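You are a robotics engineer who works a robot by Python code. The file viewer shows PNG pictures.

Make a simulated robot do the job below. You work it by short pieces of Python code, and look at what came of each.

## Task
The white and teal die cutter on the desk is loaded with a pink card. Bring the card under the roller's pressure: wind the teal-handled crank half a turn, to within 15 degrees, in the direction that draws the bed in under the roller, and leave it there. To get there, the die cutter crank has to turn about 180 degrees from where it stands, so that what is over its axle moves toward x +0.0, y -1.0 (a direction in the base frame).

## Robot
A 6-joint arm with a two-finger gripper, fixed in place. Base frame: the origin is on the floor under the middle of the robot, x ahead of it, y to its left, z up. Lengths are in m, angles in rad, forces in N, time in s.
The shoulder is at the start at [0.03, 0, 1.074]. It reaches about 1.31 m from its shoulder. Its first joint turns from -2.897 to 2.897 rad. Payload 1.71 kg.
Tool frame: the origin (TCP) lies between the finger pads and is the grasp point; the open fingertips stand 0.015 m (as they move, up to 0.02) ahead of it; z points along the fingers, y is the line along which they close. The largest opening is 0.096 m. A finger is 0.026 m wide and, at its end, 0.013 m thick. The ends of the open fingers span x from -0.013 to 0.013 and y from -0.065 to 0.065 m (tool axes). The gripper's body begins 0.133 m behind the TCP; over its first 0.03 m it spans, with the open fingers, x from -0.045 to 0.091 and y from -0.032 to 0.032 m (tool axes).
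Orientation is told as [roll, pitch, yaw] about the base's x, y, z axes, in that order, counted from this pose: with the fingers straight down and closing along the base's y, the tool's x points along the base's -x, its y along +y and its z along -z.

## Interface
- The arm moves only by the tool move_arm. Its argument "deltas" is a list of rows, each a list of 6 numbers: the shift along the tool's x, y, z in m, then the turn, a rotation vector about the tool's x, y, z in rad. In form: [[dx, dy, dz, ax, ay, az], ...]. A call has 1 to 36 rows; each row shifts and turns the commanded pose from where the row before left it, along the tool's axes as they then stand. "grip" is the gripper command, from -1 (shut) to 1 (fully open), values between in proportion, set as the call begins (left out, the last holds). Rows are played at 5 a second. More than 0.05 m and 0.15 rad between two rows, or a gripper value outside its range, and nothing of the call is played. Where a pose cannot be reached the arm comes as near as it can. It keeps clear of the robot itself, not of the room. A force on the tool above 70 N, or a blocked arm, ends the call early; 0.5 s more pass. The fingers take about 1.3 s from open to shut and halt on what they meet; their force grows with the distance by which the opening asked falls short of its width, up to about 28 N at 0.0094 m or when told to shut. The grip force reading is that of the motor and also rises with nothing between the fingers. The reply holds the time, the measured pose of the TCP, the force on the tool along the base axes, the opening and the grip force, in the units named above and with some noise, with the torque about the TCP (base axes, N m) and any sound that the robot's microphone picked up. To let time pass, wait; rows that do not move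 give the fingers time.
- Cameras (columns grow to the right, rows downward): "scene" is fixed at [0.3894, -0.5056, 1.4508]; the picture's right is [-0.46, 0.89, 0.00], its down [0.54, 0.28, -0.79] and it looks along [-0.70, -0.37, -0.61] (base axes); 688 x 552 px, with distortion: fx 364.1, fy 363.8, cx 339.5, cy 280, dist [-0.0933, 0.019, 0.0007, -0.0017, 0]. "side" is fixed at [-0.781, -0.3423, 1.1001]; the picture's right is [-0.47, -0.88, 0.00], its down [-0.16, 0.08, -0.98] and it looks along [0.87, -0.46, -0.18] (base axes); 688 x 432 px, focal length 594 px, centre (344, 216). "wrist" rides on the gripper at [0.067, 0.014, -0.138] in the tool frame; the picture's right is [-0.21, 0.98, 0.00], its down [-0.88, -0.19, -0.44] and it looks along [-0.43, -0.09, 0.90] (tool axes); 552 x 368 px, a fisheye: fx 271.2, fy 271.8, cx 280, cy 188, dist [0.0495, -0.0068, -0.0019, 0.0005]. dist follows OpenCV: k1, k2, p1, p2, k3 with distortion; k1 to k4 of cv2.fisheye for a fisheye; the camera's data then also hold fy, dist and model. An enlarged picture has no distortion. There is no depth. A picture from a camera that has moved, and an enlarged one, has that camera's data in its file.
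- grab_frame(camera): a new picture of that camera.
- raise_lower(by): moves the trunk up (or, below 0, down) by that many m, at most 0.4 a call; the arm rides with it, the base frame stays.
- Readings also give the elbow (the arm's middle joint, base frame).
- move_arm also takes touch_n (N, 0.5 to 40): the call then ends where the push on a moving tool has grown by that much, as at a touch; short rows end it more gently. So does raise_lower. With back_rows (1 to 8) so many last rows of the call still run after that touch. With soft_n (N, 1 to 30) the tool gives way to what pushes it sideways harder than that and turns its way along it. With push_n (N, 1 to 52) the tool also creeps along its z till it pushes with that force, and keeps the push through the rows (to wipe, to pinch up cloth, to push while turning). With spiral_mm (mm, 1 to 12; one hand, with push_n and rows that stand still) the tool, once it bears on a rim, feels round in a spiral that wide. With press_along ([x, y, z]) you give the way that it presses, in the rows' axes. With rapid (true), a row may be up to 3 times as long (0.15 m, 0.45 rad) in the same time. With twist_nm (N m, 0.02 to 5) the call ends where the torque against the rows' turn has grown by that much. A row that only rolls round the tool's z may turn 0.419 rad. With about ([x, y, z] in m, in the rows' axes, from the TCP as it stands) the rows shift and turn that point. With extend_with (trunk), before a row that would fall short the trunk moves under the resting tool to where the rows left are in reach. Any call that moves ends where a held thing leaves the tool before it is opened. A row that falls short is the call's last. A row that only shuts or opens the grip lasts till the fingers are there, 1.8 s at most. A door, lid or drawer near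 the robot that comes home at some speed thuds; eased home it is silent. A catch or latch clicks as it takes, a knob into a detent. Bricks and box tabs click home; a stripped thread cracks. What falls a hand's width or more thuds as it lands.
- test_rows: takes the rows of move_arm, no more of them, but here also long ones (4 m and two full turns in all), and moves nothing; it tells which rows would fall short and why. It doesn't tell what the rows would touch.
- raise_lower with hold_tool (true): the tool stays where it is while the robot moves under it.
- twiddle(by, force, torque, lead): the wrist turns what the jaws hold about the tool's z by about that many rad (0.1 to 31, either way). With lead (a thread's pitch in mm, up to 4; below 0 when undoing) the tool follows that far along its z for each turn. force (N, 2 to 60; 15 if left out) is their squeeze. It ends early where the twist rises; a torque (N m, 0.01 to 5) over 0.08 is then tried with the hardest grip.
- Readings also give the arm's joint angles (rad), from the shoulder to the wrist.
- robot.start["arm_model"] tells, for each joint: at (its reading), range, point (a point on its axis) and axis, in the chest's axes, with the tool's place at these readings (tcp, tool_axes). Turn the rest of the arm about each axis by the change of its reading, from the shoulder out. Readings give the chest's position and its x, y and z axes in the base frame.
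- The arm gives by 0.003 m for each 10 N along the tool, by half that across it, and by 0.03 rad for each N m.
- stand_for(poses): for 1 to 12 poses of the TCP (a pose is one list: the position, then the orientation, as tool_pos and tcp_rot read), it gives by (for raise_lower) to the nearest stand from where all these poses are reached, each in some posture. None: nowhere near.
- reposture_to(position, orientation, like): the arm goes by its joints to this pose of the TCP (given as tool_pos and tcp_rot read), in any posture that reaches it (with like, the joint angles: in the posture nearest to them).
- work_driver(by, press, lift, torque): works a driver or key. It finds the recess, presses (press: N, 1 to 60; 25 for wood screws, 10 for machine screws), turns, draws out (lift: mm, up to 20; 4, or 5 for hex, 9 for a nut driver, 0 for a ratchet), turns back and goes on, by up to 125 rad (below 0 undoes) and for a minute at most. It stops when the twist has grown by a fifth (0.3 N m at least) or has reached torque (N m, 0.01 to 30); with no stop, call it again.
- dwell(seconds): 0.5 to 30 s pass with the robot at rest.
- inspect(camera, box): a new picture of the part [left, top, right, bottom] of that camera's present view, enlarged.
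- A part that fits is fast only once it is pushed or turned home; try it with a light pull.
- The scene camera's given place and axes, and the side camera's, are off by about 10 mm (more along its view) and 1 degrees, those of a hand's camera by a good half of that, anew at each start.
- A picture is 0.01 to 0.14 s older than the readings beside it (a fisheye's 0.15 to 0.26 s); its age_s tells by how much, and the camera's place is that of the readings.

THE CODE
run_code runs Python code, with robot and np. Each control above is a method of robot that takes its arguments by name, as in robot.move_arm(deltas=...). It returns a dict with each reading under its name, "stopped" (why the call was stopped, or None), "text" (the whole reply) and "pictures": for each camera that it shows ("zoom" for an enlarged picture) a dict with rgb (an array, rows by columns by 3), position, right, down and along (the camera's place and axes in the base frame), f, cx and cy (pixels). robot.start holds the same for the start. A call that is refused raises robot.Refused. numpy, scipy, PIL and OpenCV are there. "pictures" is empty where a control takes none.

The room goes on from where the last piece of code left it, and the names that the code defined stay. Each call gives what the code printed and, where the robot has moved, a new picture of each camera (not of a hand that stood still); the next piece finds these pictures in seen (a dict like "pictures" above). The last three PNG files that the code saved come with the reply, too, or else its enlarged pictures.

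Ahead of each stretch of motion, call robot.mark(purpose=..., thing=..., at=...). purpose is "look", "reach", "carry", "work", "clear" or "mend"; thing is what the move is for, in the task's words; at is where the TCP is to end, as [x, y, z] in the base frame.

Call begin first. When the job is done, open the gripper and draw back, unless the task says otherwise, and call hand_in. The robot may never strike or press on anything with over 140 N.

Request:
begin()

```text
The code runs in /workdir/runs/start0.
t: 0.0
tool_pos: [-0.3212, -0.4685, 0.9449]
tcp_rot: [-0.002, -0.001, -0.001]
force: [0.5, 0.4, -0.2]
moment: [-0.01, -0.01, 0.02]
finger_gap: 0.0962
grip_force: 0.0
joint angles: [2.187, 0.342, 0.0, 2.409, -0.01, 1.562, -2.187]
elbow: [-0.0655, -0.1389, 1.5423]
trunk travel left (down, up): [-0.241, 0.149]
chest position: [-0.0157, -0.0001, 1.0746]
chest axes: [[0.9999, -0.0003, 0.0155], [0.0003, 1.0, 0.0001], [-0.0155, 0.0, 0.9999]]
at 0 s; pictures: scene, wrist, side
```

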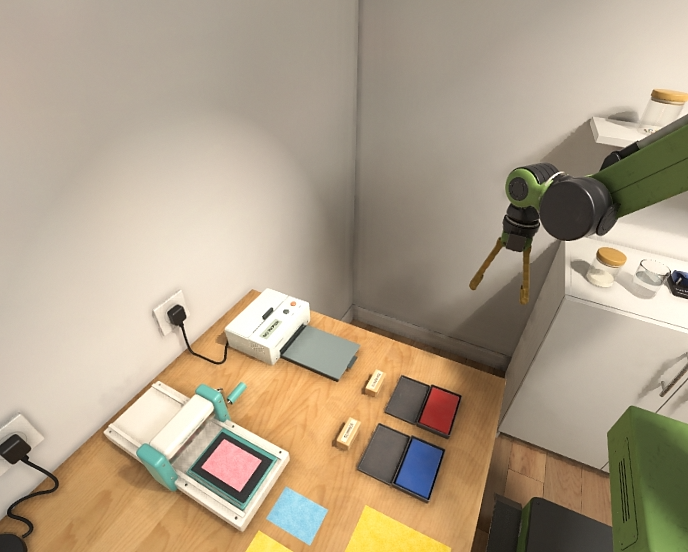

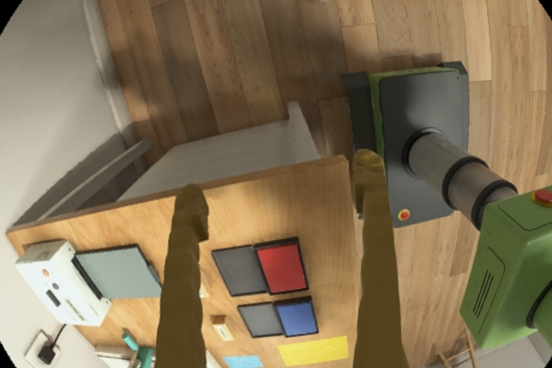

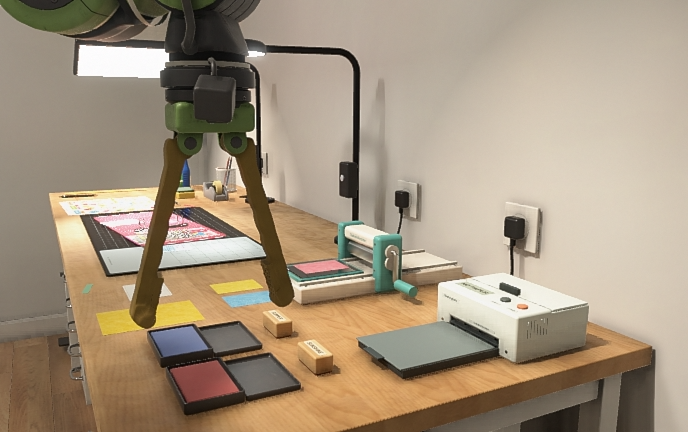

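```python
import numpy as np, pickle
from PIL import Image
print(robot.start.keys())
print(robot.start['arm_model'])
for k,v in robot.start['pictures'].items():
    print(k,{a:b for a,b in v.items() if a!='rgb'})
z1=robot.inspect(camera='scene',box=[170,360,270,440])['pictures']['zoom']
z2=robot.inspect(camera='side',box=[350,220,450,310])['pictures']['zoom']
z3=robot.inspect(camera='scene',box=[90,350,310,540])['pictures']['zoom']
for i,z in enumerate([z1,z2,z3]):
    print({a:b for a,b in z.items() if a!='rgb'},z['rgb'].shape)
    Image.fromarray(z['rgb']).save(f'z{i+1}.png')
```

```text
dict_keys(['stopped', 'text', 't', 'tool_pos', 'tcp_rot', 'force', 'moment', 'finger_gap', 'grip_force', 'joint angles', 'elbow', 'trunk travel left (down, up)', 'chest position', 'chest axes', 'pictures', 'arm_model'])
{'at': [2.1869, 0.34226, 0.0, 2.40821, -0.01117, 1.56155, -2.18672], 'range': [[-2.86234, 2.86234], [-0.90757, 1.46608], [0.0, 0.0], [0.48869, 2.9147], [-2.86234, 2.86234], [-2.00713, 2.00713], [-3.00197, 3.00197]], 'point': [[0.0439, 0.0, -0.1783], [0.0467, 0.0001, -0.0003], [0.0198, -0.041, 0.1412], [-0.0428, -0.1367, 0.4714], [-0.2264, -0.3884, 0.1319], [-0.2842, -0.47, 0.1328], [-0.2861, -0.4701, 0.0678]], 'axis': [[-0.0155, -0.0001, -0.9999], [0.0, 0.0, 0.0], [0.0, 0.0, 0.0], [0.0, 0.0, 0.0], [-0.5778, -0.8161, 0.009], [0.8158, -0.5779, -0.0238], [-0.03, -0.0011, -0.9996]], 'slides': [False, False, False, False, False, False, False], 'tcp': [-0.2917, -0.4703, -0.1191], 'tool_axes': [[-0.9996, 0.0002, 0.03], [0.0002, 1.0, -0.0011], [-0.03, -0.0011, -0.9996]]}
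scene {'position': array([ 0.3894, -0.5056,  1.4508]), 'right': array([-0.4648,  0.8854,  0.    ]), 'down': array([ 0.5398,  0.2834, -0.7927]), 'along': array([-0.7019, -0.3684, -0.6096]), 'f': 364.1, 'cx': 339.5, 'cy': 280.0, 'fy': 363.8, 'dist': array([-0.0933,  0.019 ,  0.0007, -0.0017,  0.    ]), 'model': 'radial', 'age_s': 0.084}
wrist {'position': array([-0.3886, -0.4548,  1.0811]), 'right': array([ 2.070e-01,  9.783e-01, -3.000e-04]), 'down': array([ 0.8759, -0.1851,  0.4456]), 'along': array([ 0.4358, -0.0925, -0.8952]), 'f': 271.2, 'cx': 280.0, 'cy': 188.0, 'fy': 271.8, 'dist': array([ 0.0495, -0.0068, -0.0019,  0.0005]), 'model': 'fisheye', 'age_s': 0.224}
side {'position': array([-0.781 , -0.3423,  1.1001]), 'right': array([-0.466 , -0.8848,  0.    ]), 'down': array([-0.1607,  0.0846, -0.9834]), 'along': array([ 0.8701, -0.4582, -0.1817]), 'f': 593.5, 'cx': 344.0, 'cy': 216.0, 'age_s': 0.078}
{'position': array([ 0.3894, -0.5056,  1.4508]), 'right': array([-0.4648,  0.8854,  0.    ]), 'down': array([ 0.5398,  0.2834, -0.7927]), 'along': array([-0.7019, -0.3684, -0.6096]), 'f': 2338.7, 'cx': 1131.8, 'cy': -517.6, 'age_s': 0.084} (548, 688, 3)
{'position': array([-0.781 , -0.3423,  1.1001]), 'right': array([-0.466 , -0.8848,  0.    ]), 'down': array([-0.1607,  0.0846, -0.9834]), 'along': array([ 0.8701, -0.4582, -0.1817]), 'f': 2848.6, 'cx': 75.2, 'cy': -19.2, 'age_s': 0.078} (432, 688, 3)
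{'position': array([ 0.3894, -0.5056,  1.4508]), 'right': array([-0.4648,  0.8854,  0.    ]), 'down': array([ 0.5398,  0.2834, -0.7927]), 'along': array([-0.7019, -0.3684, -0.6096]), 'f': 941.9, 'cx': 731.4, 'cy': -181.9, 'age_s': 0.084} (548, 688, 3)
at 0 s; pictures: z1.png, z2.png, z3.png
```

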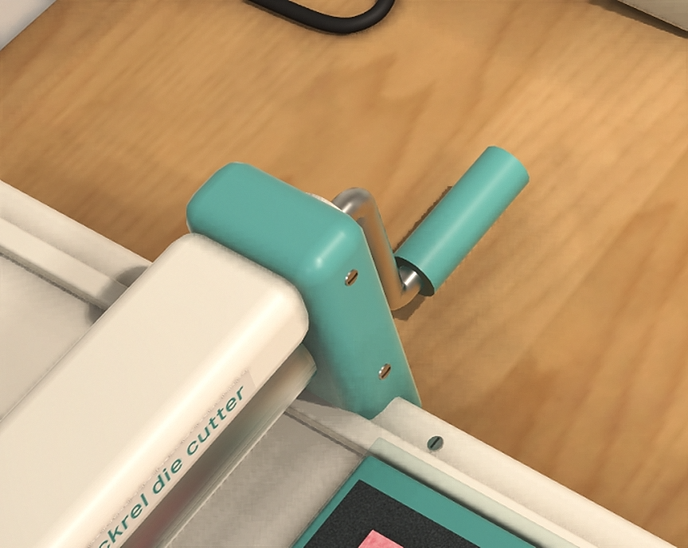

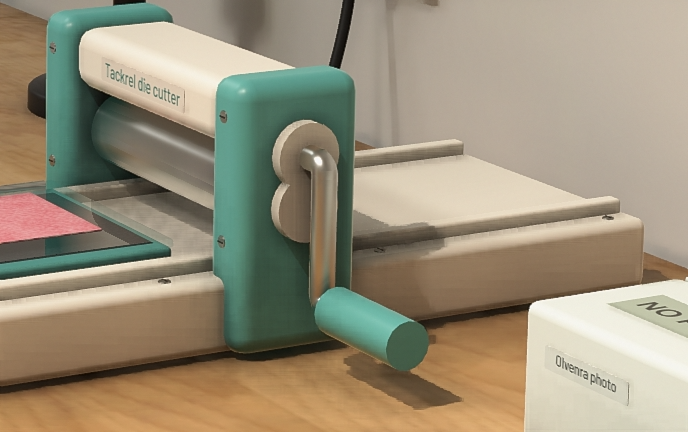

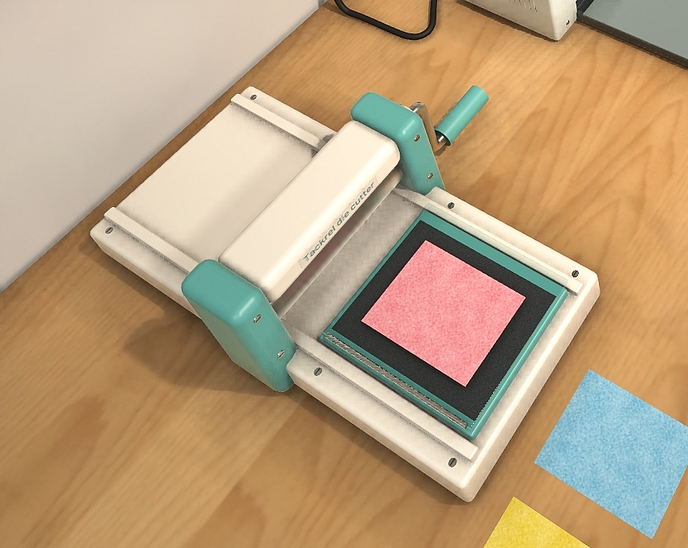

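```python
import cv2
def ray(c,u,v):
    if 'dist' in c:
        K=np.array([[c['f'],0,c['cx']],[0,c['fy'],c['cy']],[0,0,1.]])
        p=np.array([[[u,v]]],float)
        if c['model']=='fisheye': x,y=cv2.fisheye.undistortPoints(p,K,np.array(c['dist']))[0,0]
        else: x,y=cv2.undistortPoints(p,K,np.array(c['dist']))[0,0]
    else: x,y=(u-c['cx'])/c['f'],(v-c['cy'])/c['f']
    d=x*np.array(c['right'])+y*np.array(c['down'])+np.array(c['along'])
    return np.array(c['position']),d/np.linalg.norm(d)
def tri(*rs):
    A=np.zeros((3,3));b=np.zeros(3)
    for o,d in rs:
        M=np.eye(3)-np.outer(d,d);A+=M;b+=M@o
    p=np.linalg.solve(A,b)
    return p,[np.linalg.norm(np.cross(p-o,d)) for o,d in rs]
def proj(c,P):
    q=np.array(P)-c['position'];x,y,z=q@c['right'],q@c['down'],q@c['along']
    if 'dist' in c:
        K=np.array([[c['f'],0,c['cx']],[0,c['fy'],c['cy']],[0,0,1.]])
        if c['model']=='fisheye': return cv2.fisheye.projectPoints(np.array([[[x,y,z]]]),np.zeros(3),np.zeros(3),K,np.array(c['dist']))[0][0,0]
        return cv2.projectPoints(np.array([[[x,y,z]]]),np.zeros(3),np.zeros(3),K,np.array(c['dist']))[0][0,0]
    return np.array([c['cx']+c['f']*x/z,c['cy']+c['f']*y/z])
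np.set_printoptions(precision=4,suppress=True)
pts={'screw_up':((z1,351,277),(z2,223,117)),'screw_lo':((z1,385,371),(z2,221,241)),'base screw':((z1,435,443),(z2,164,281)),
'handle end':((z1,508,164),(z2,408,346)),'handle root':((z1,415,277),(z2,333,310)),'axle bend':((z1,355,200),(z2,322,161)),
'far screw up':((z3,257,318),(z2,52,47)),'far screw lo':((z3,280,354),(z2,52,160)),'back screw':((z3,253,97),(z2,608,218))}
for k,(a,b) in pts.items(): print(k,*tri(ray(*a),ray(*b)))
z4=robot.inspect(camera='side',box=[270,200,480,320])['pictures']['zoom']
z5=robot.inspect(camera='wrist',box=[70,290,190,368])['pictures']['zoom']
z6=robot.inspect(camera='scene',box=[440,150,620,320])['pictures']['zoom']
for i,z in enumerate([z4,z5,z6]):
    Image.fromarray(z['rgb']).save(f'z{i+4}.png')
```

```text
screw_up [ 0.1411 -0.8933  0.849 ] [np.float64(0.000933765010167451), np.float64(0.0009337650101674227)]
screw_lo [ 0.1409 -0.8929  0.7996] [np.float64(0.0010994450018683615), np.float64(0.0010994450018684205)]
base screw [ 0.1468 -0.8712  0.7851] [np.float64(0.0014203679996821678), np.float64(0.001420367999682148)]
handle end [ 0.0535 -0.9218  0.7778] [np.float64(0.0015105647761865135), np.float64(0.001510564776186436)]
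handle root [ 0.1023 -0.9201  0.7783] [np.float64(0.0011358630934332776), np.float64(0.0011358630934332906)]
axle bend [ 0.1137 -0.9209  0.8342] [np.float64(0.0006682680891354685), np.float64(0.000668268089135375)]
far screw up [ 0.2838 -0.8922  0.85  ] [np.float64(0.00046255735386984504), np.float64(0.00046255735387000757)]
far screw lo [ 0.2841 -0.8924  0.8   ] [np.float64(0.0005957959120145059), np.float64(0.0005957959120145023)]
back screw [ 0.1473 -1.0865  0.7823] [np.float64(0.0003293851227156529), np.float64(0.0003293851227157876)]
at 0 s; pictures: z4.png, z5.png, z6.png
```

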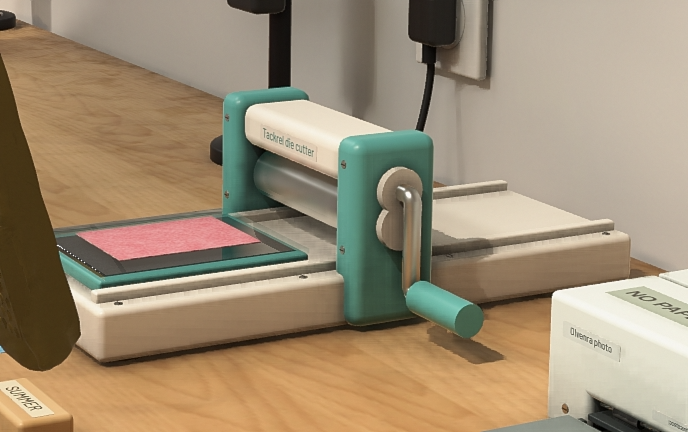

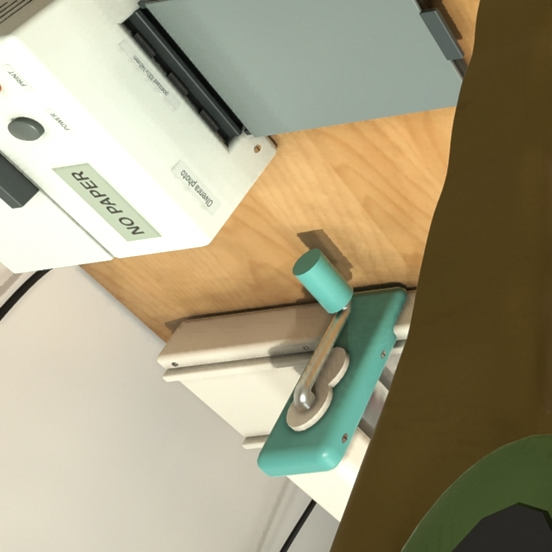

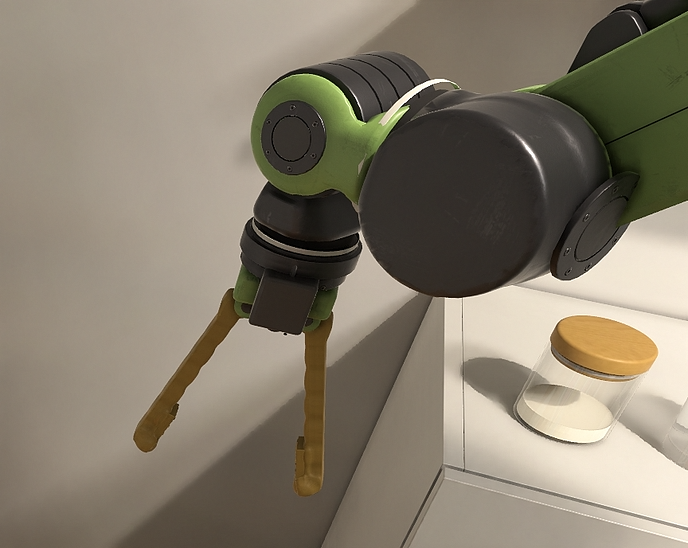

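```python
S=robot.start['pictures']
for k,(a,b) in {'blue1':((287,487),(268,291)),'blue2':((267,517),(222,297)),'blue3':((309,545),(231,307)),'yel':((365,506),(102,335))}.items():
    print(k,*tri(ray(S['scene'],*a),ray(S['side'],*b)))
print('3view handle end',*tri(ray(z1,508,164),ray(z2,408,346),ray(z5,307,263)))
print('3view screw up',*tri(ray(z1,351,277),ray(z2,223,117),ray(z5,345,438)))
from scipy.spatial.transform import Rotation as Rot
R0=np.diag([-1.,1,-1])
def Rof(rpy): return Rot.from_euler('xyz',rpy).as_matrix()@R0
def rows_for(p0,Ra,poses):
    out=[];p=np.array(p0,float);R=Ra
    for q,Rq in poses:
        out.append(list(R.T@(np.array(q)-p))+list(Rot.from_matrix(R.T@Rq).as_rotvec()));p=np.array(q);R=Rq
    return [[float(x) for x in r] for r in out]
p0=np.array(robot.start['tool_pos']);Ra=Rof(robot.start['tcp_rot'])
poses=[([0.077,-0.921,0.85],R0),([0.077,-0.921,0.778],R0)]+[([0.077,-0.921+0.056*np.sin(a),0.834-0.056*np.cos(a)],R0) for a in np.linspace(0,np.pi,7)[1:]]+[([0.077,-0.921,0.98],R0)]
print(robot.test_rows(deltas=rows_for(p0,Ra,poses))['text'])
```

```text
blue1 [ 0.1927 -0.7076  0.7746] [np.float64(0.007572052424288187), np.float64(0.007572052424288226)]
blue2 [ 0.2558 -0.6754  0.7649] [np.float64(0.043297411562527796), np.float64(0.04329741156252773)]
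blue3 [ 0.2422 -0.6428  0.7356] [np.float64(0.0025776567679971414), np.float64(0.002577656767996938)]
yel [ 0.1569 -0.4974  0.7631] [np.float64(0.08211982172330562), np.float64(0.08211982172330552)]
3view handle end [ 0.0556 -0.9194  0.7778] [np.float64(0.003918987095603345), np.float64(0.0022011692481564964), np.float64(0.005212648157089371)]
3view screw up [ 0.1423 -0.8913  0.8479] [np.float64(0.003325705553943999), np.float64(0.0015521899066855277), np.float64(0.004804190594675972)]
every row is in reach
at 0 s; pictures: scene, wrist, side
```

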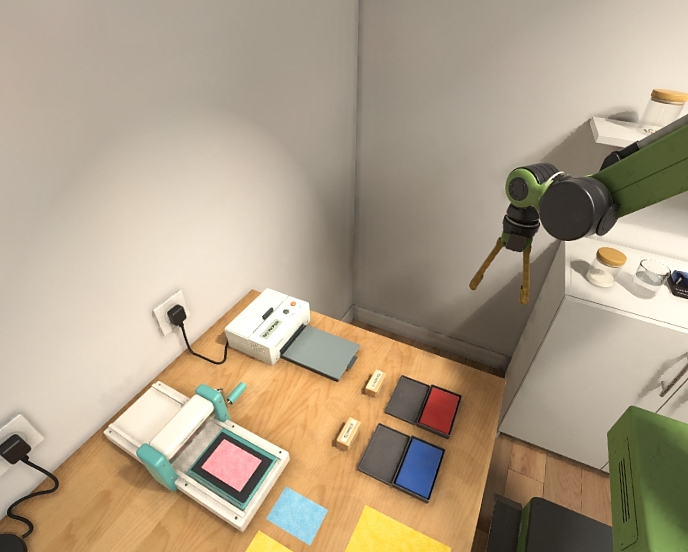

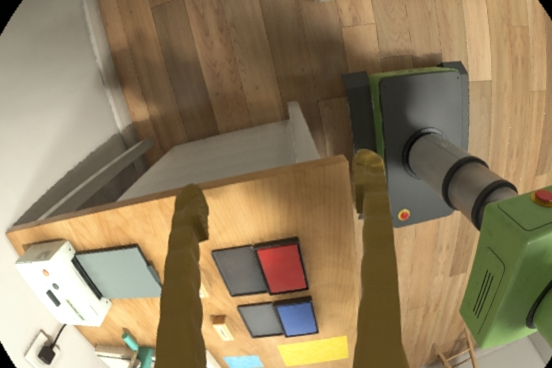

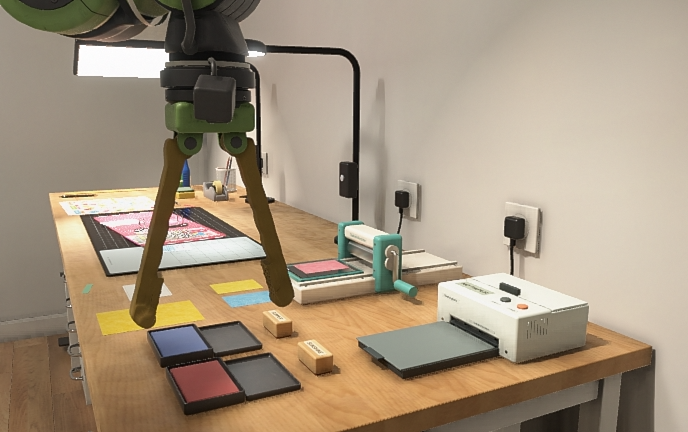

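```python
for k,(a,b) in {'blue1':((328,511),(231,307)),'blue2':((309,545),(222,297)),'yel':((365,506),(204,319))}.items():
    print(k,*tri(ray(S['scene'],*a),ray(S['side'],*b)))
def ease(n):
    t=np.arange(1,n+1)/n
    return t*t*(3-2*t)
pre=np.array([0.074,-0.920,0.845])
ss=ease(21)
poses=[]
for s in ss:
    q=p0+(pre-p0)*s
    q[2]=p0[2]+(pre[2]-p0[2])*s**2.5
    poses.append((q,Ra@Rot.from_rotvec(Rot.from_matrix(Ra.T@R0).as_rotvec()*s).as_matrix()))
rows=rows_for(p0,Ra,poses)
print(max(np.linalg.norm(r[:3]) for r in rows))
robot.mark(purpose='reach',thing='teal handle of the die cutter crank',at=[0.076,-0.920,0.779])
r=robot.move_arm(deltas=rows,grip=0.1)
print(r['text'])
cmd=pre.copy()
a1=robot.inspect(camera='scene',box=[175,335,275,435])['pictures']['zoom']
a2=robot.inspect(camera='side',box=[350,220,450,310])['pictures']['zoom']
a3=robot.inspect(camera='wrist',box=[190,90,370,270])['pictures']['zoom']
for i,z in enumerate([a1,a2,a3]):
    Image.fromarray(z['rgb']).save(f'a{i+1}.png')
```

```text
blue1 [ 0.1865 -0.6318  0.7562] [np.float64(0.002828761762849468), np.float64(0.002828761762849369)]
blue2 [ 0.2477 -0.6336  0.7563] [np.float64(0.002743985918049413), np.float64(0.002743985918049305)]
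yel [ 0.1494 -0.5763  0.7562] [np.float64(0.0044816448555624975), np.float64(0.004481644855562176)]
0.04328867536313628
t: 5.5
tool_pos: [0.069, -0.9218, 0.8461]
tcp_rot: [0.002, -0.005, -0.001]
force: [-0.5, 0.9, 0.2]
moment: [-0.02, 0.01, 0.0]
finger_gap: 0.0526
grip_force: 0.0
joint angles: [1.538, 1.025, 0.0, 2.105, 0.01, 1.573, -1.536]
elbow: [0.0469, -0.4284, 1.3325]
joints allow a turn about the tool's z of: [4.538, -1.396]
trunk travel left (down, up): [-0.241, 0.149]
chest position: [0.0071, -0.0012, 1.0726]
chest axes: [[1.0, -0.0001, -0.0073], [0.0001, 1.0, 0.0001], [0.0073, -0.0001, 1.0]]
at 6 s; pictures: scene, wrist, side, a1.png, a2.png, a3.png
```

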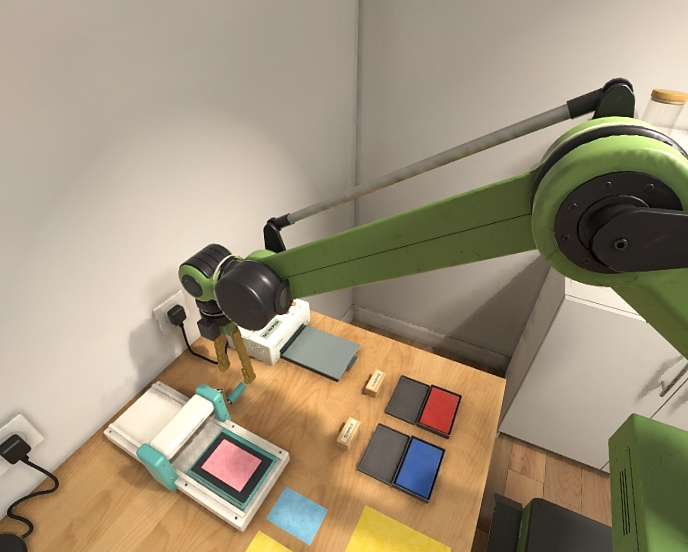

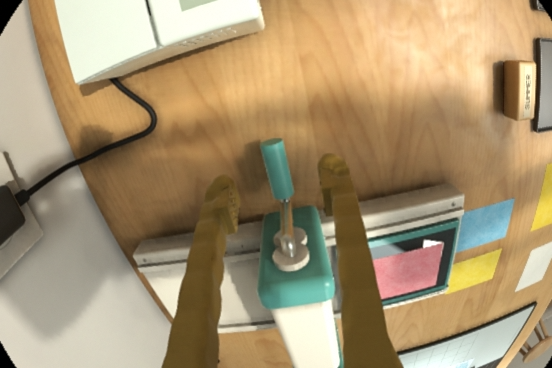

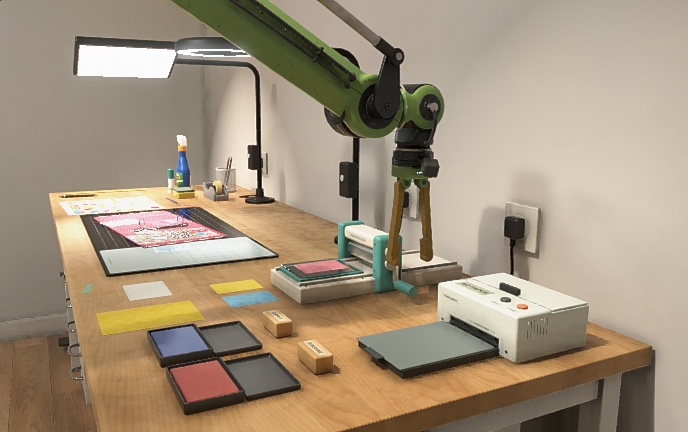

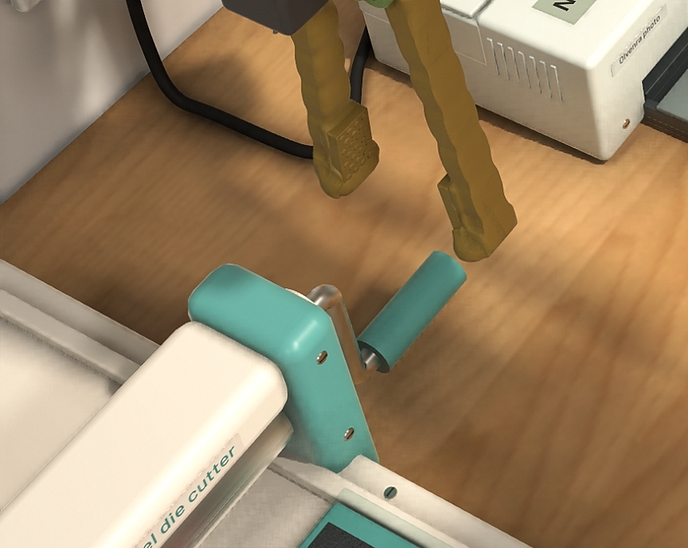

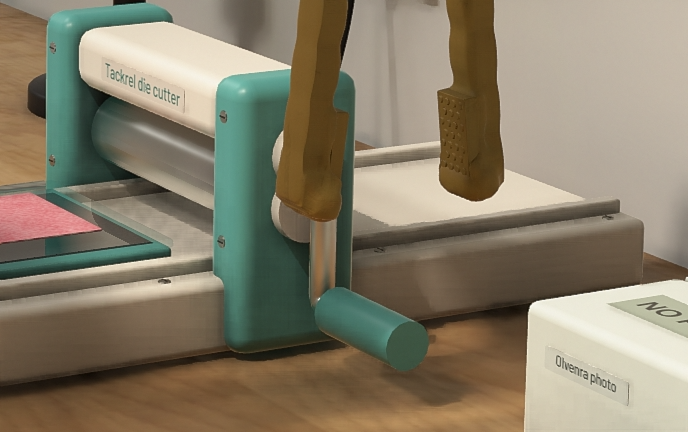

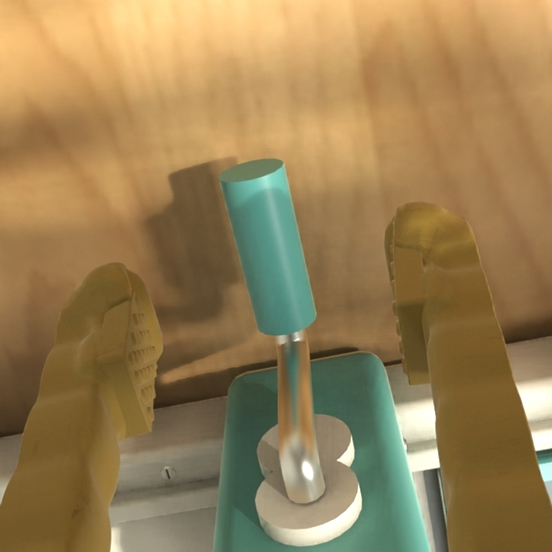

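```python
print({a:b for a,b in a3.items() if a!='rgb'})
print({a:b for a,b in r['pictures']['wrist'].items() if a!='rgb'} if r['pictures'] else None)
t1=tri(ray(a1,487,243),ray(a2,311,213));t2=tri(ray(a1,349,176),ray(a2,472,194));print(t1,t2,(t1[0]+t2[0])/2)
print('pad top +x',tri(ray(a1,331,139),ray(a2,439,89)),'-x',tri(ray(a1,361,105),ray(a2,466,97)))
print('hend',tri(ray(a1,450,266),ray(a2,408,346)))
print('hend w+side',tri(ray(a3,253,170),ray(a2,408,346)))
print('hend w+scene',tri(ray(a3,253,170),ray(a1,450,266)))
print('hend w+w',tri(ray(a3,253,170),ray(z5,307,263)))
b1=robot.inspect(camera='scene',box=[205,350,265,410])['pictures']['zoom']
b2=robot.inspect(camera='side',box=[378,232,442,304])['pictures']['zoom']
b3=robot.inspect(camera='wrist',box=[120,110,480,340])['pictures']['zoom']
for i,z in enumerate([b1,b2,b3]):
    im=Image.fromarray(z['rgb']);im.resize((im.width*2,im.height*2),Image.LANCZOS).save(f'b{i+1}.png')
```

```text
{'position': array([ 0.0023, -0.9074,  0.9838]), 'right': array([0.2073, 0.9783, 0.0033]), 'down': array([ 0.8741, -0.1868,  0.4483]), 'along': array([ 0.4392, -0.09  , -0.8938]), 'f': 773.5, 'cx': 275.8, 'cy': 301.7, 'age_s': 0.255}
None
(array([ 0.064 , -0.8842,  0.83  ]), [np.float64(0.00039643961606098484), np.float64(0.0003964396160609014)]) (array([ 0.0636, -0.9554,  0.8287]), [np.float64(0.0007349599176894454), np.float64(0.000734959917689239)]) [ 0.0638 -0.9198  0.8293]
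pad top +x (array([ 0.0734, -0.9459,  0.8677]), [np.float64(0.0004677562898495212), np.float64(0.0004677562898495622)]) -x (array([ 0.0557, -0.946 ,  0.8686]), [np.float64(0.001001703711693741), np.float64(0.0010017037116934616)])
hend (array([ 0.0535, -0.9216,  0.7777]), [np.float64(0.0012535728734869576), np.float64(0.0012535728734869923)])
hend w+side (array([ 0.0636, -0.9267,  0.7733]), [np.float64(0.0005423865200649127), np.float64(0.0005423865200650959)])
hend w+scene (array([ 0.0582, -0.922 ,  0.7851]), [np.float64(0.003861310279902472), np.float64(0.003861310279902369)])
hend w+w (array([ 0.0662, -0.9256,  0.7701]), [np.float64(0.0016276365869378705), np.float64(0.001627636586937955)])
at 6 s; pictures: b1.png, b2.png, b3.png
```

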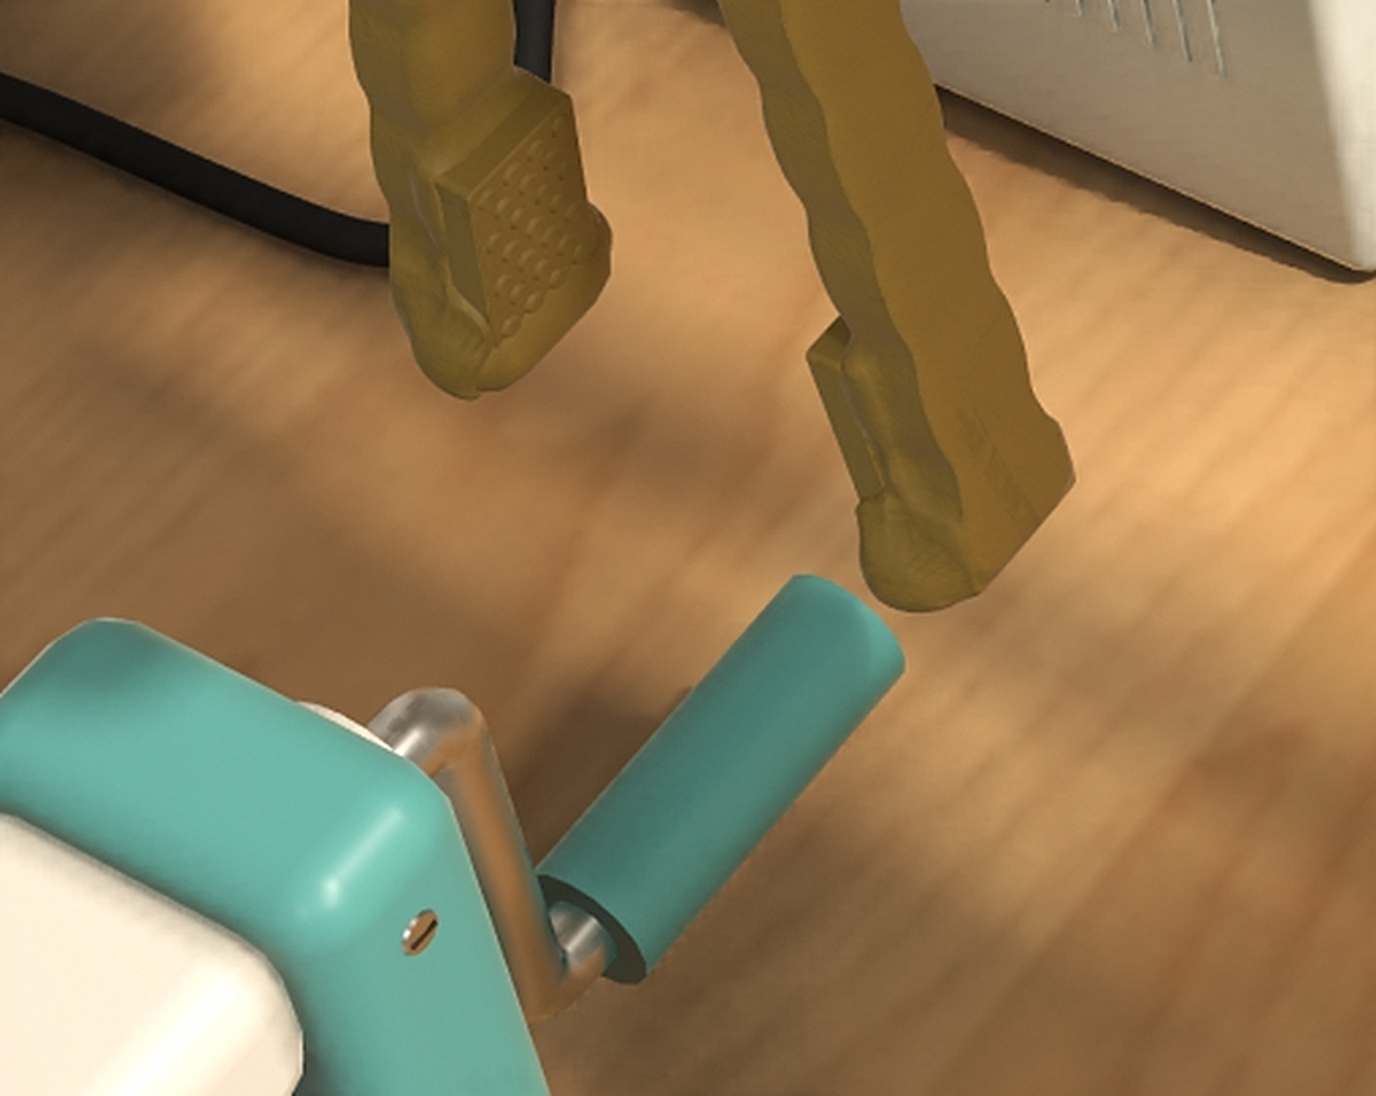

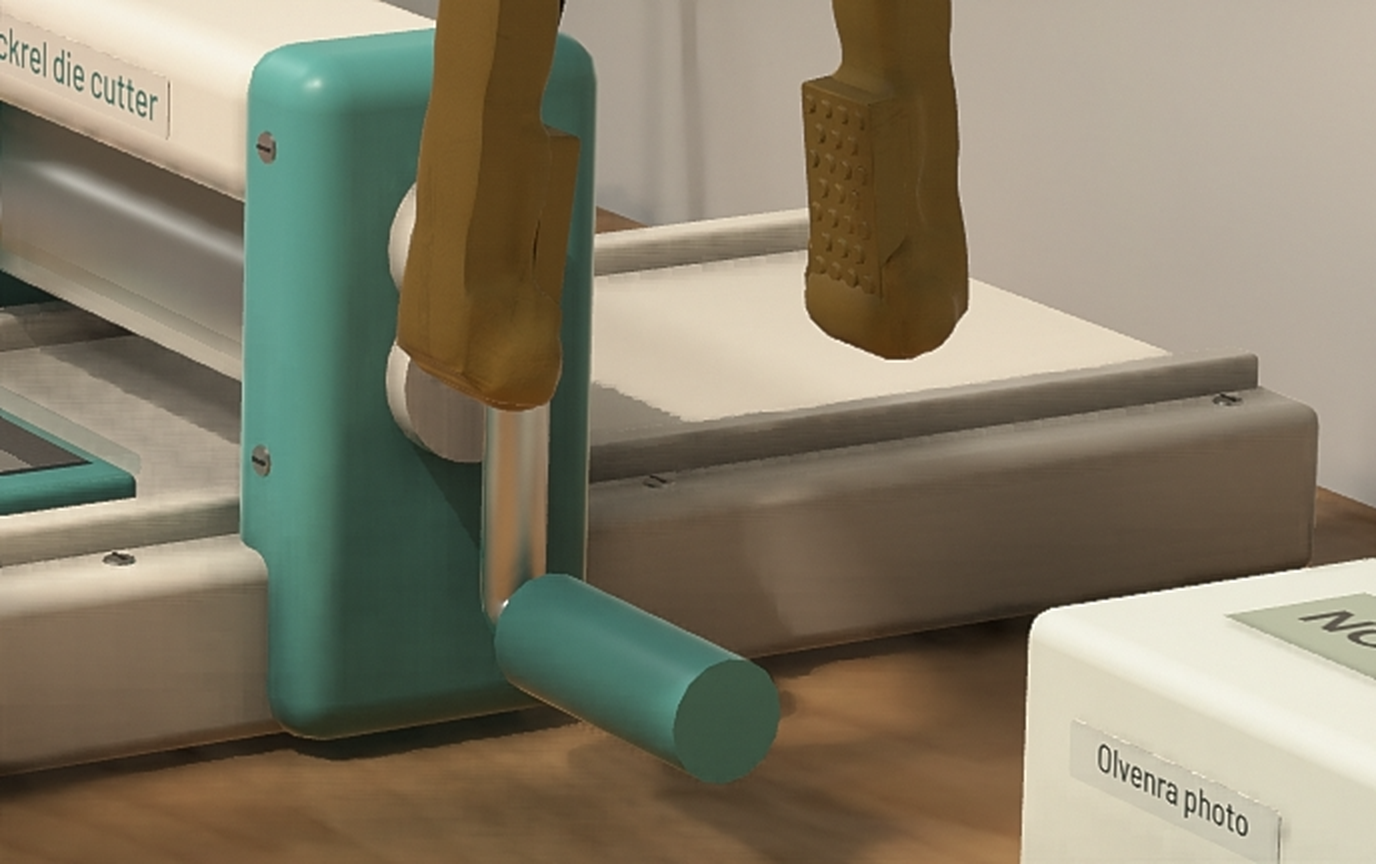

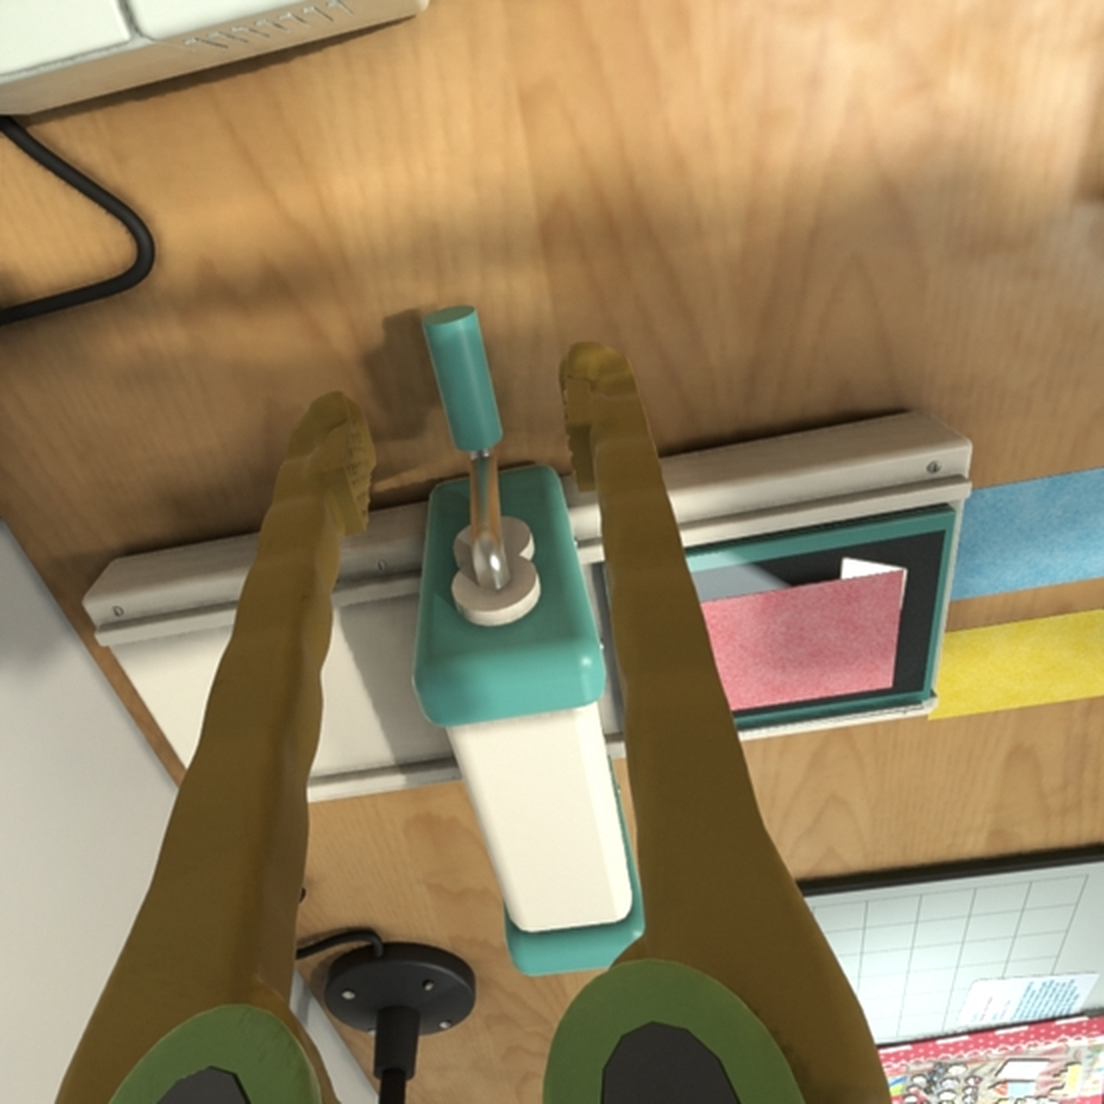

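```python
from PIL import ImageDraw
def atx(c,u,v,x,i=0):
    o,d=ray(c,u,v);return o+d*(x-o[i])/d[i]
print('hend',tri(ray(b1,849/2,628/2),ray(b2,726/2,721/2)))
print('hroot',tri(ray(b1,592/2,928/2),ray(b2,546/2,632/2)))
print('cheek bottom',atx(b2,330/2,738/2,0.133),atx(b2,520/2,708/2,0.133))
print('hub top/bot z2',atx(z2,311,120,0.125),atx(z2,311,157,0.125))
def over(c,name,off=np.zeros(3),k=3,crop=None):
    im=Image.fromarray(c['rgb']);im=im.resize((im.width*k,im.height*k),Image.LANCZOS);d=ImageDraw.Draw(im)
    def line(P,col): d.line([tuple((proj(c,np.array(p)+off)+0.0)*k) for p in P],fill=col,width=1)
    y=-0.9212;za=0.8335;zh=0.7778
    th=np.linspace(0,2*np.pi,40)
    line([[0.125,y,za],[0.112,y,za],[0.112,y,zh],[0.0535,y,zh]],'red')
    for x,z,rr in [(0.125,za,0.014),(0.125,za,0.005),(0.0535,zh,0.009),(0.1035,zh,0.009)]:
        line([[x,y+rr*np.cos(t),z+rr*np.sin(t)] for t in th],'blue')
    if crop: im=im.crop([k*v for v in crop])
    im.save(name)
over(z2,'o1.png',crop=[200,90,460,400]);over(a1,'o2.png',crop=[250,220,500,420]);over(a3,'o3.png',np.array([0.005,-0.002,-0.001]),k=2)
```

```text
hend (array([ 0.0537, -0.9214,  0.7777]), [np.float64(0.00131405939639295), np.float64(0.0013140593963930178)])
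hroot (array([ 0.1018, -0.9208,  0.7781]), [np.float64(0.0010567871036623996), np.float64(0.0010567871036623534)])
cheek bottom [ 0.133  -0.9003  0.7547] [ 0.133  -0.9355  0.7544]
hub top/bot z2 [ 0.125  -0.9223  0.8474] [ 0.125  -0.9226  0.8327]
at 6 s; pictures: o1.png, o2.png, o3.png
```

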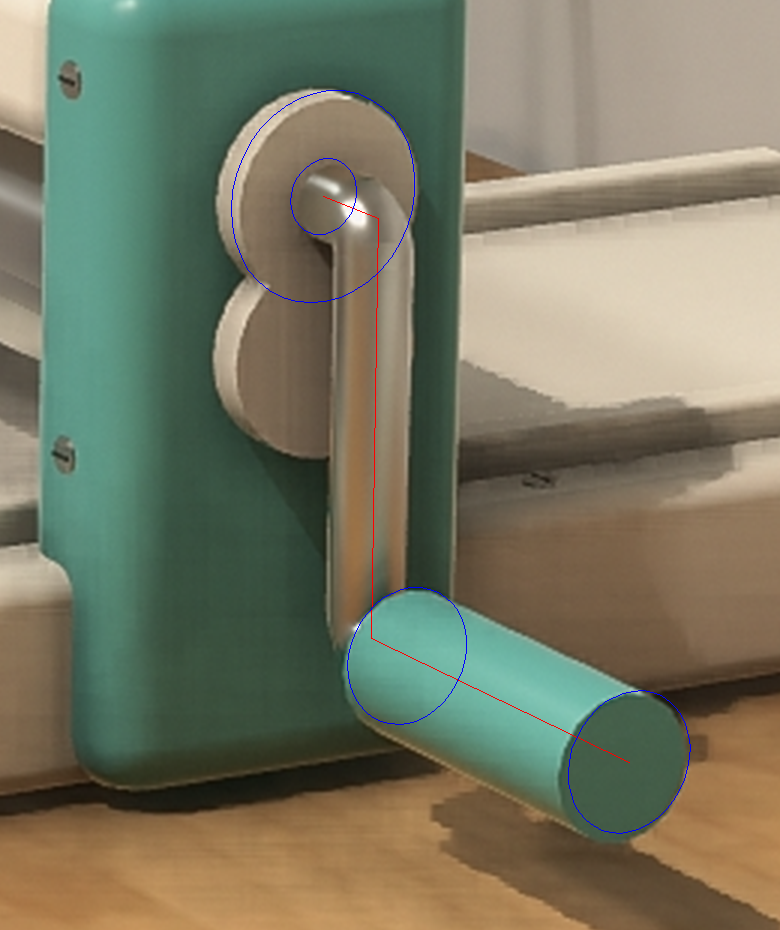

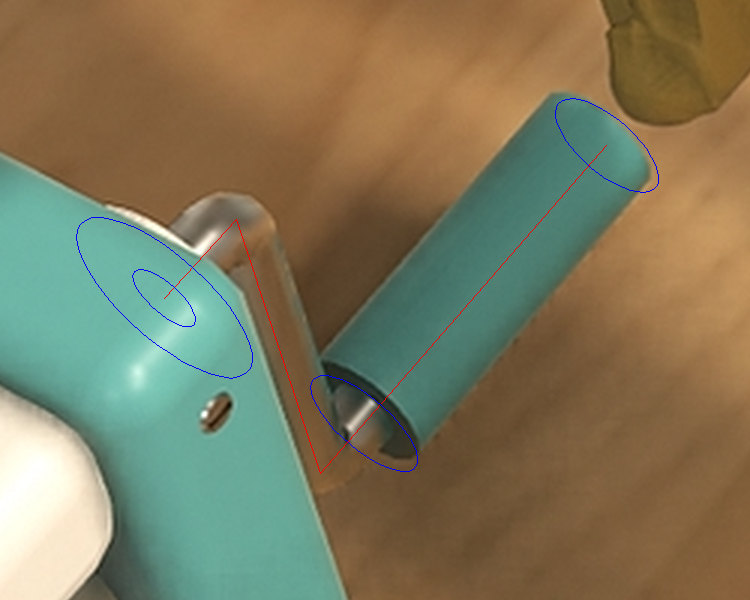

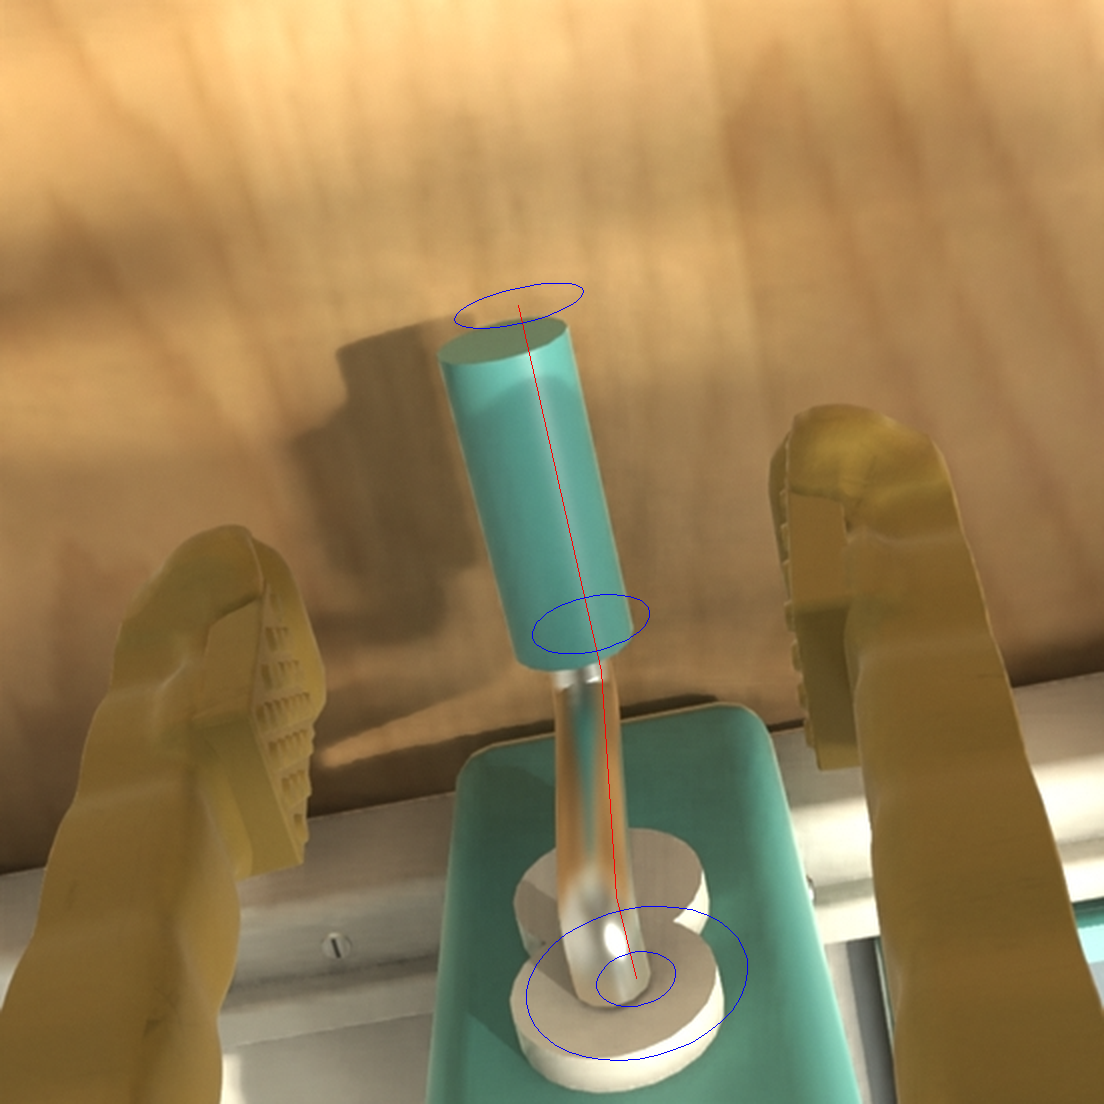

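```python
cur=np.array(r['tool_pos'])
g=np.array([0.081,-0.9232,0.778])
poses=[]
for s in ease(5):
    q=cur+(g-cur)*np.array([min(1,s*1.5),min(1,s*1.5),s]);poses.append((q,R0))
robot.mark(purpose='reach',thing='teal handle of the die cutter crank',at=list(map(float,g)))
r=robot.move_arm(deltas=rows_for(cur,R0,poses));print(r['text'])
if r['stopped'] is None and np.linalg.norm(r['force'])<4 and np.linalg.norm(np.array(r['tool_pos'])-g)<0.008:
    r=robot.move_arm(deltas=[[0]*6],grip=-1);print(r['text'])
def looks(wb=[190,90,370,270]):
    global c1,c2,c3
    c1=robot.inspect(camera='scene',box=[175,335,275,435])['pictures']['zoom']
    c2=robot.inspect(camera='side',box=[350,220,450,310])['pictures']['zoom']
    c3=robot.inspect(camera='wrist',box=wb)['pictures']['zoom']
    for i,z in enumerate([c1,c2,c3]): Image.fromarray(z['rgb']).save(f'c{i+1}.png')
looks()
```

```text
t: 7.7
tool_pos: [0.0869, -0.9215, 0.7758]
tcp_rot: [0.001, 0.001, 0.001]
force: [-0.6, -0.2, 0.7]
moment: [-0.03, 0.01, 0.03]
finger_gap: 0.0526
grip_force: 0.1
joint angles: [1.525, 1.11, 0.0, 2.185, 0.014, 1.573, -1.525]
elbow: [0.0502, -0.4462, 1.2945]
joints allow a turn about the tool's z of: [4.363, -1.396]
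trunk travel left (down, up): [-0.241, 0.149]
chest position: [0.0162, 0.0004, 1.0735]
chest axes: [[0.9999, 0.0, -0.0155], [0.0, 1.0, 0.0002], [0.0155, -0.0002, 0.9999]]
t: 8.9
tool_pos: [0.0864, -0.9217, 0.7755]
tcp_rot: [0.001, 0.002, 0.001]
force: [0.3, 1.5, -0.1]
mean force: [0.09, -0.27, -0.11]
moment: [-0.15, 0.11, -0.03]
finger_gap: 0.0151
grip_force: 28.0
joint angles: [1.525, 1.112, 0.0, 2.185, 0.012, 1.573, -1.525]
elbow: [0.0502, -0.4462, 1.2945]
joints allow a turn about the tool's z of: [4.363, -1.396]
trunk travel left (down, up): [-0.241, 0.149]
chest position: [0.016, 0.0003, 1.0735]
chest axes: [[0.9999, 0.0, -0.0154], [0.0, 1.0, 0.0003], [0.0154, -0.0003, 0.9999]]
at 9 s; pictures: scene, wrist, side, c1.png, c2.png, c3.png
```

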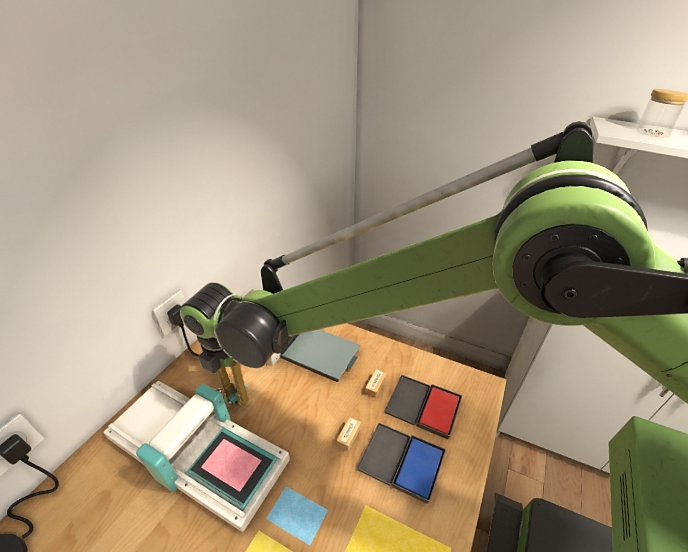

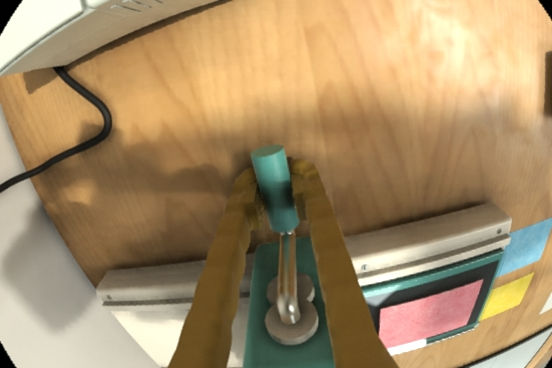

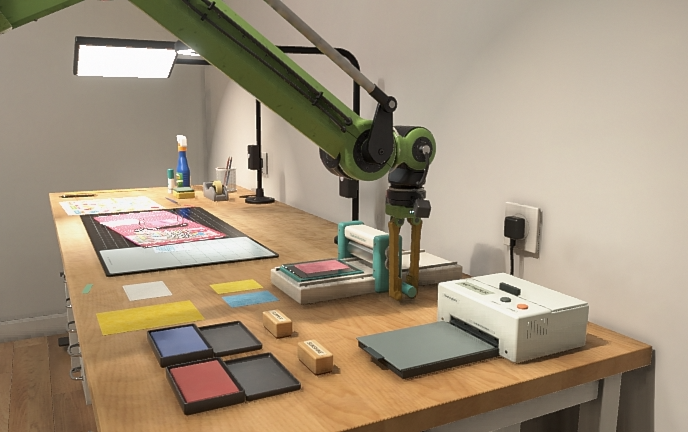

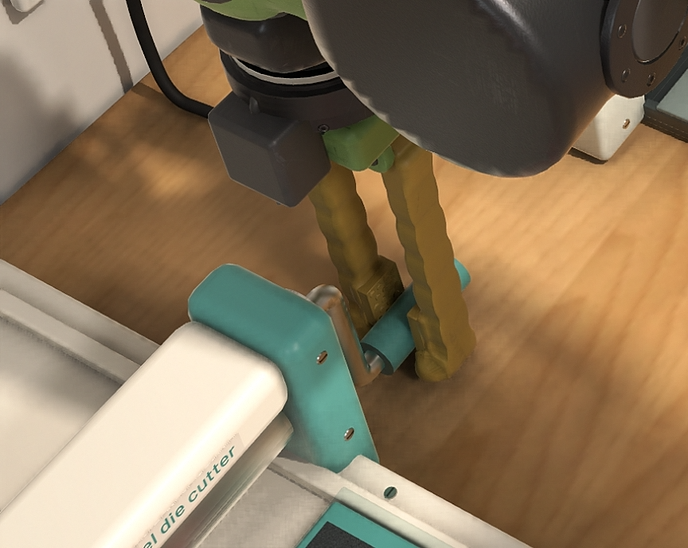

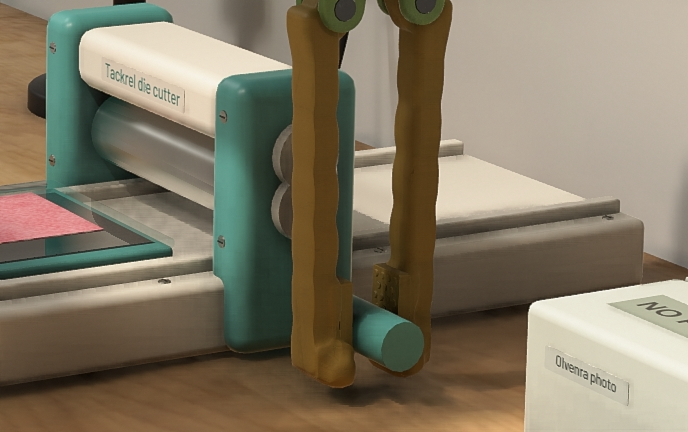

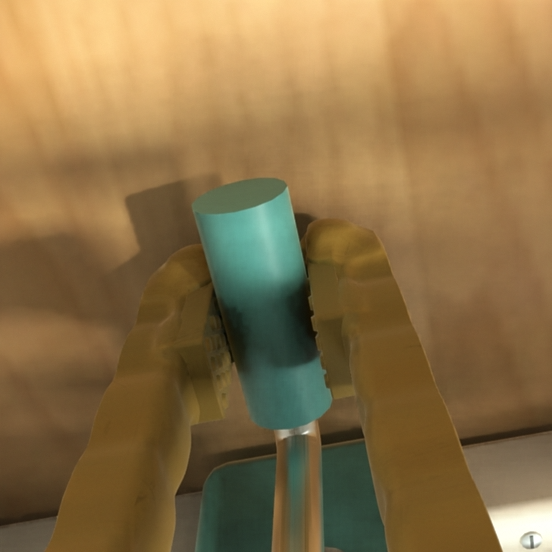

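```python
RAD=0.056;C=np.array([0.0864,-0.9239,0.8315]);a0=np.radians(2.3)
def arc(a): return C+RAD*np.array([0,np.sin(a),-np.cos(a)])
def wind(a_from,a_to,n):
    return robot.move_arm(deltas=rows_for(arc(a_from),R0,[(arc(a),R0) for a in np.linspace(a_from,a_to,n+1)[1:]]))
robot.mark(purpose='work',thing='die cutter crank',at=list(map(float,arc(np.pi))))
r=wind(a0,np.radians(60),8);print(r['text'],arc(np.radians(60)))
looks()
```

```text
t: 10.8
tool_pos: [0.0858, -0.8776, 0.8026]
tcp_rot: [0.007, 0.003, -0.001]
force: [1.0, -7.0, -4.4]
moment: [0.07, -0.01, 0.0]
finger_gap: 0.0153
grip_force: 27.9
joint angles: [1.524, 1.0, 0.0, 2.243, 0.012, 1.576, -1.524]
elbow: [0.0535, -0.4198, 1.3455]
joints allow a turn about the tool's z of: [4.363, -1.396]
trunk travel left (down, up): [-0.241, 0.149]
chest position: [0.016, 0.0, 1.0736]
chest axes: [[0.9999, 0.0, -0.0154], [0.0, 1.0, 0.0006], [0.0154, -0.0006, 0.9999]] [ 0.0864 -0.8754  0.8035]
at 11 s; pictures: scene, wrist, side, c1.png, c2.png, c3.png
```

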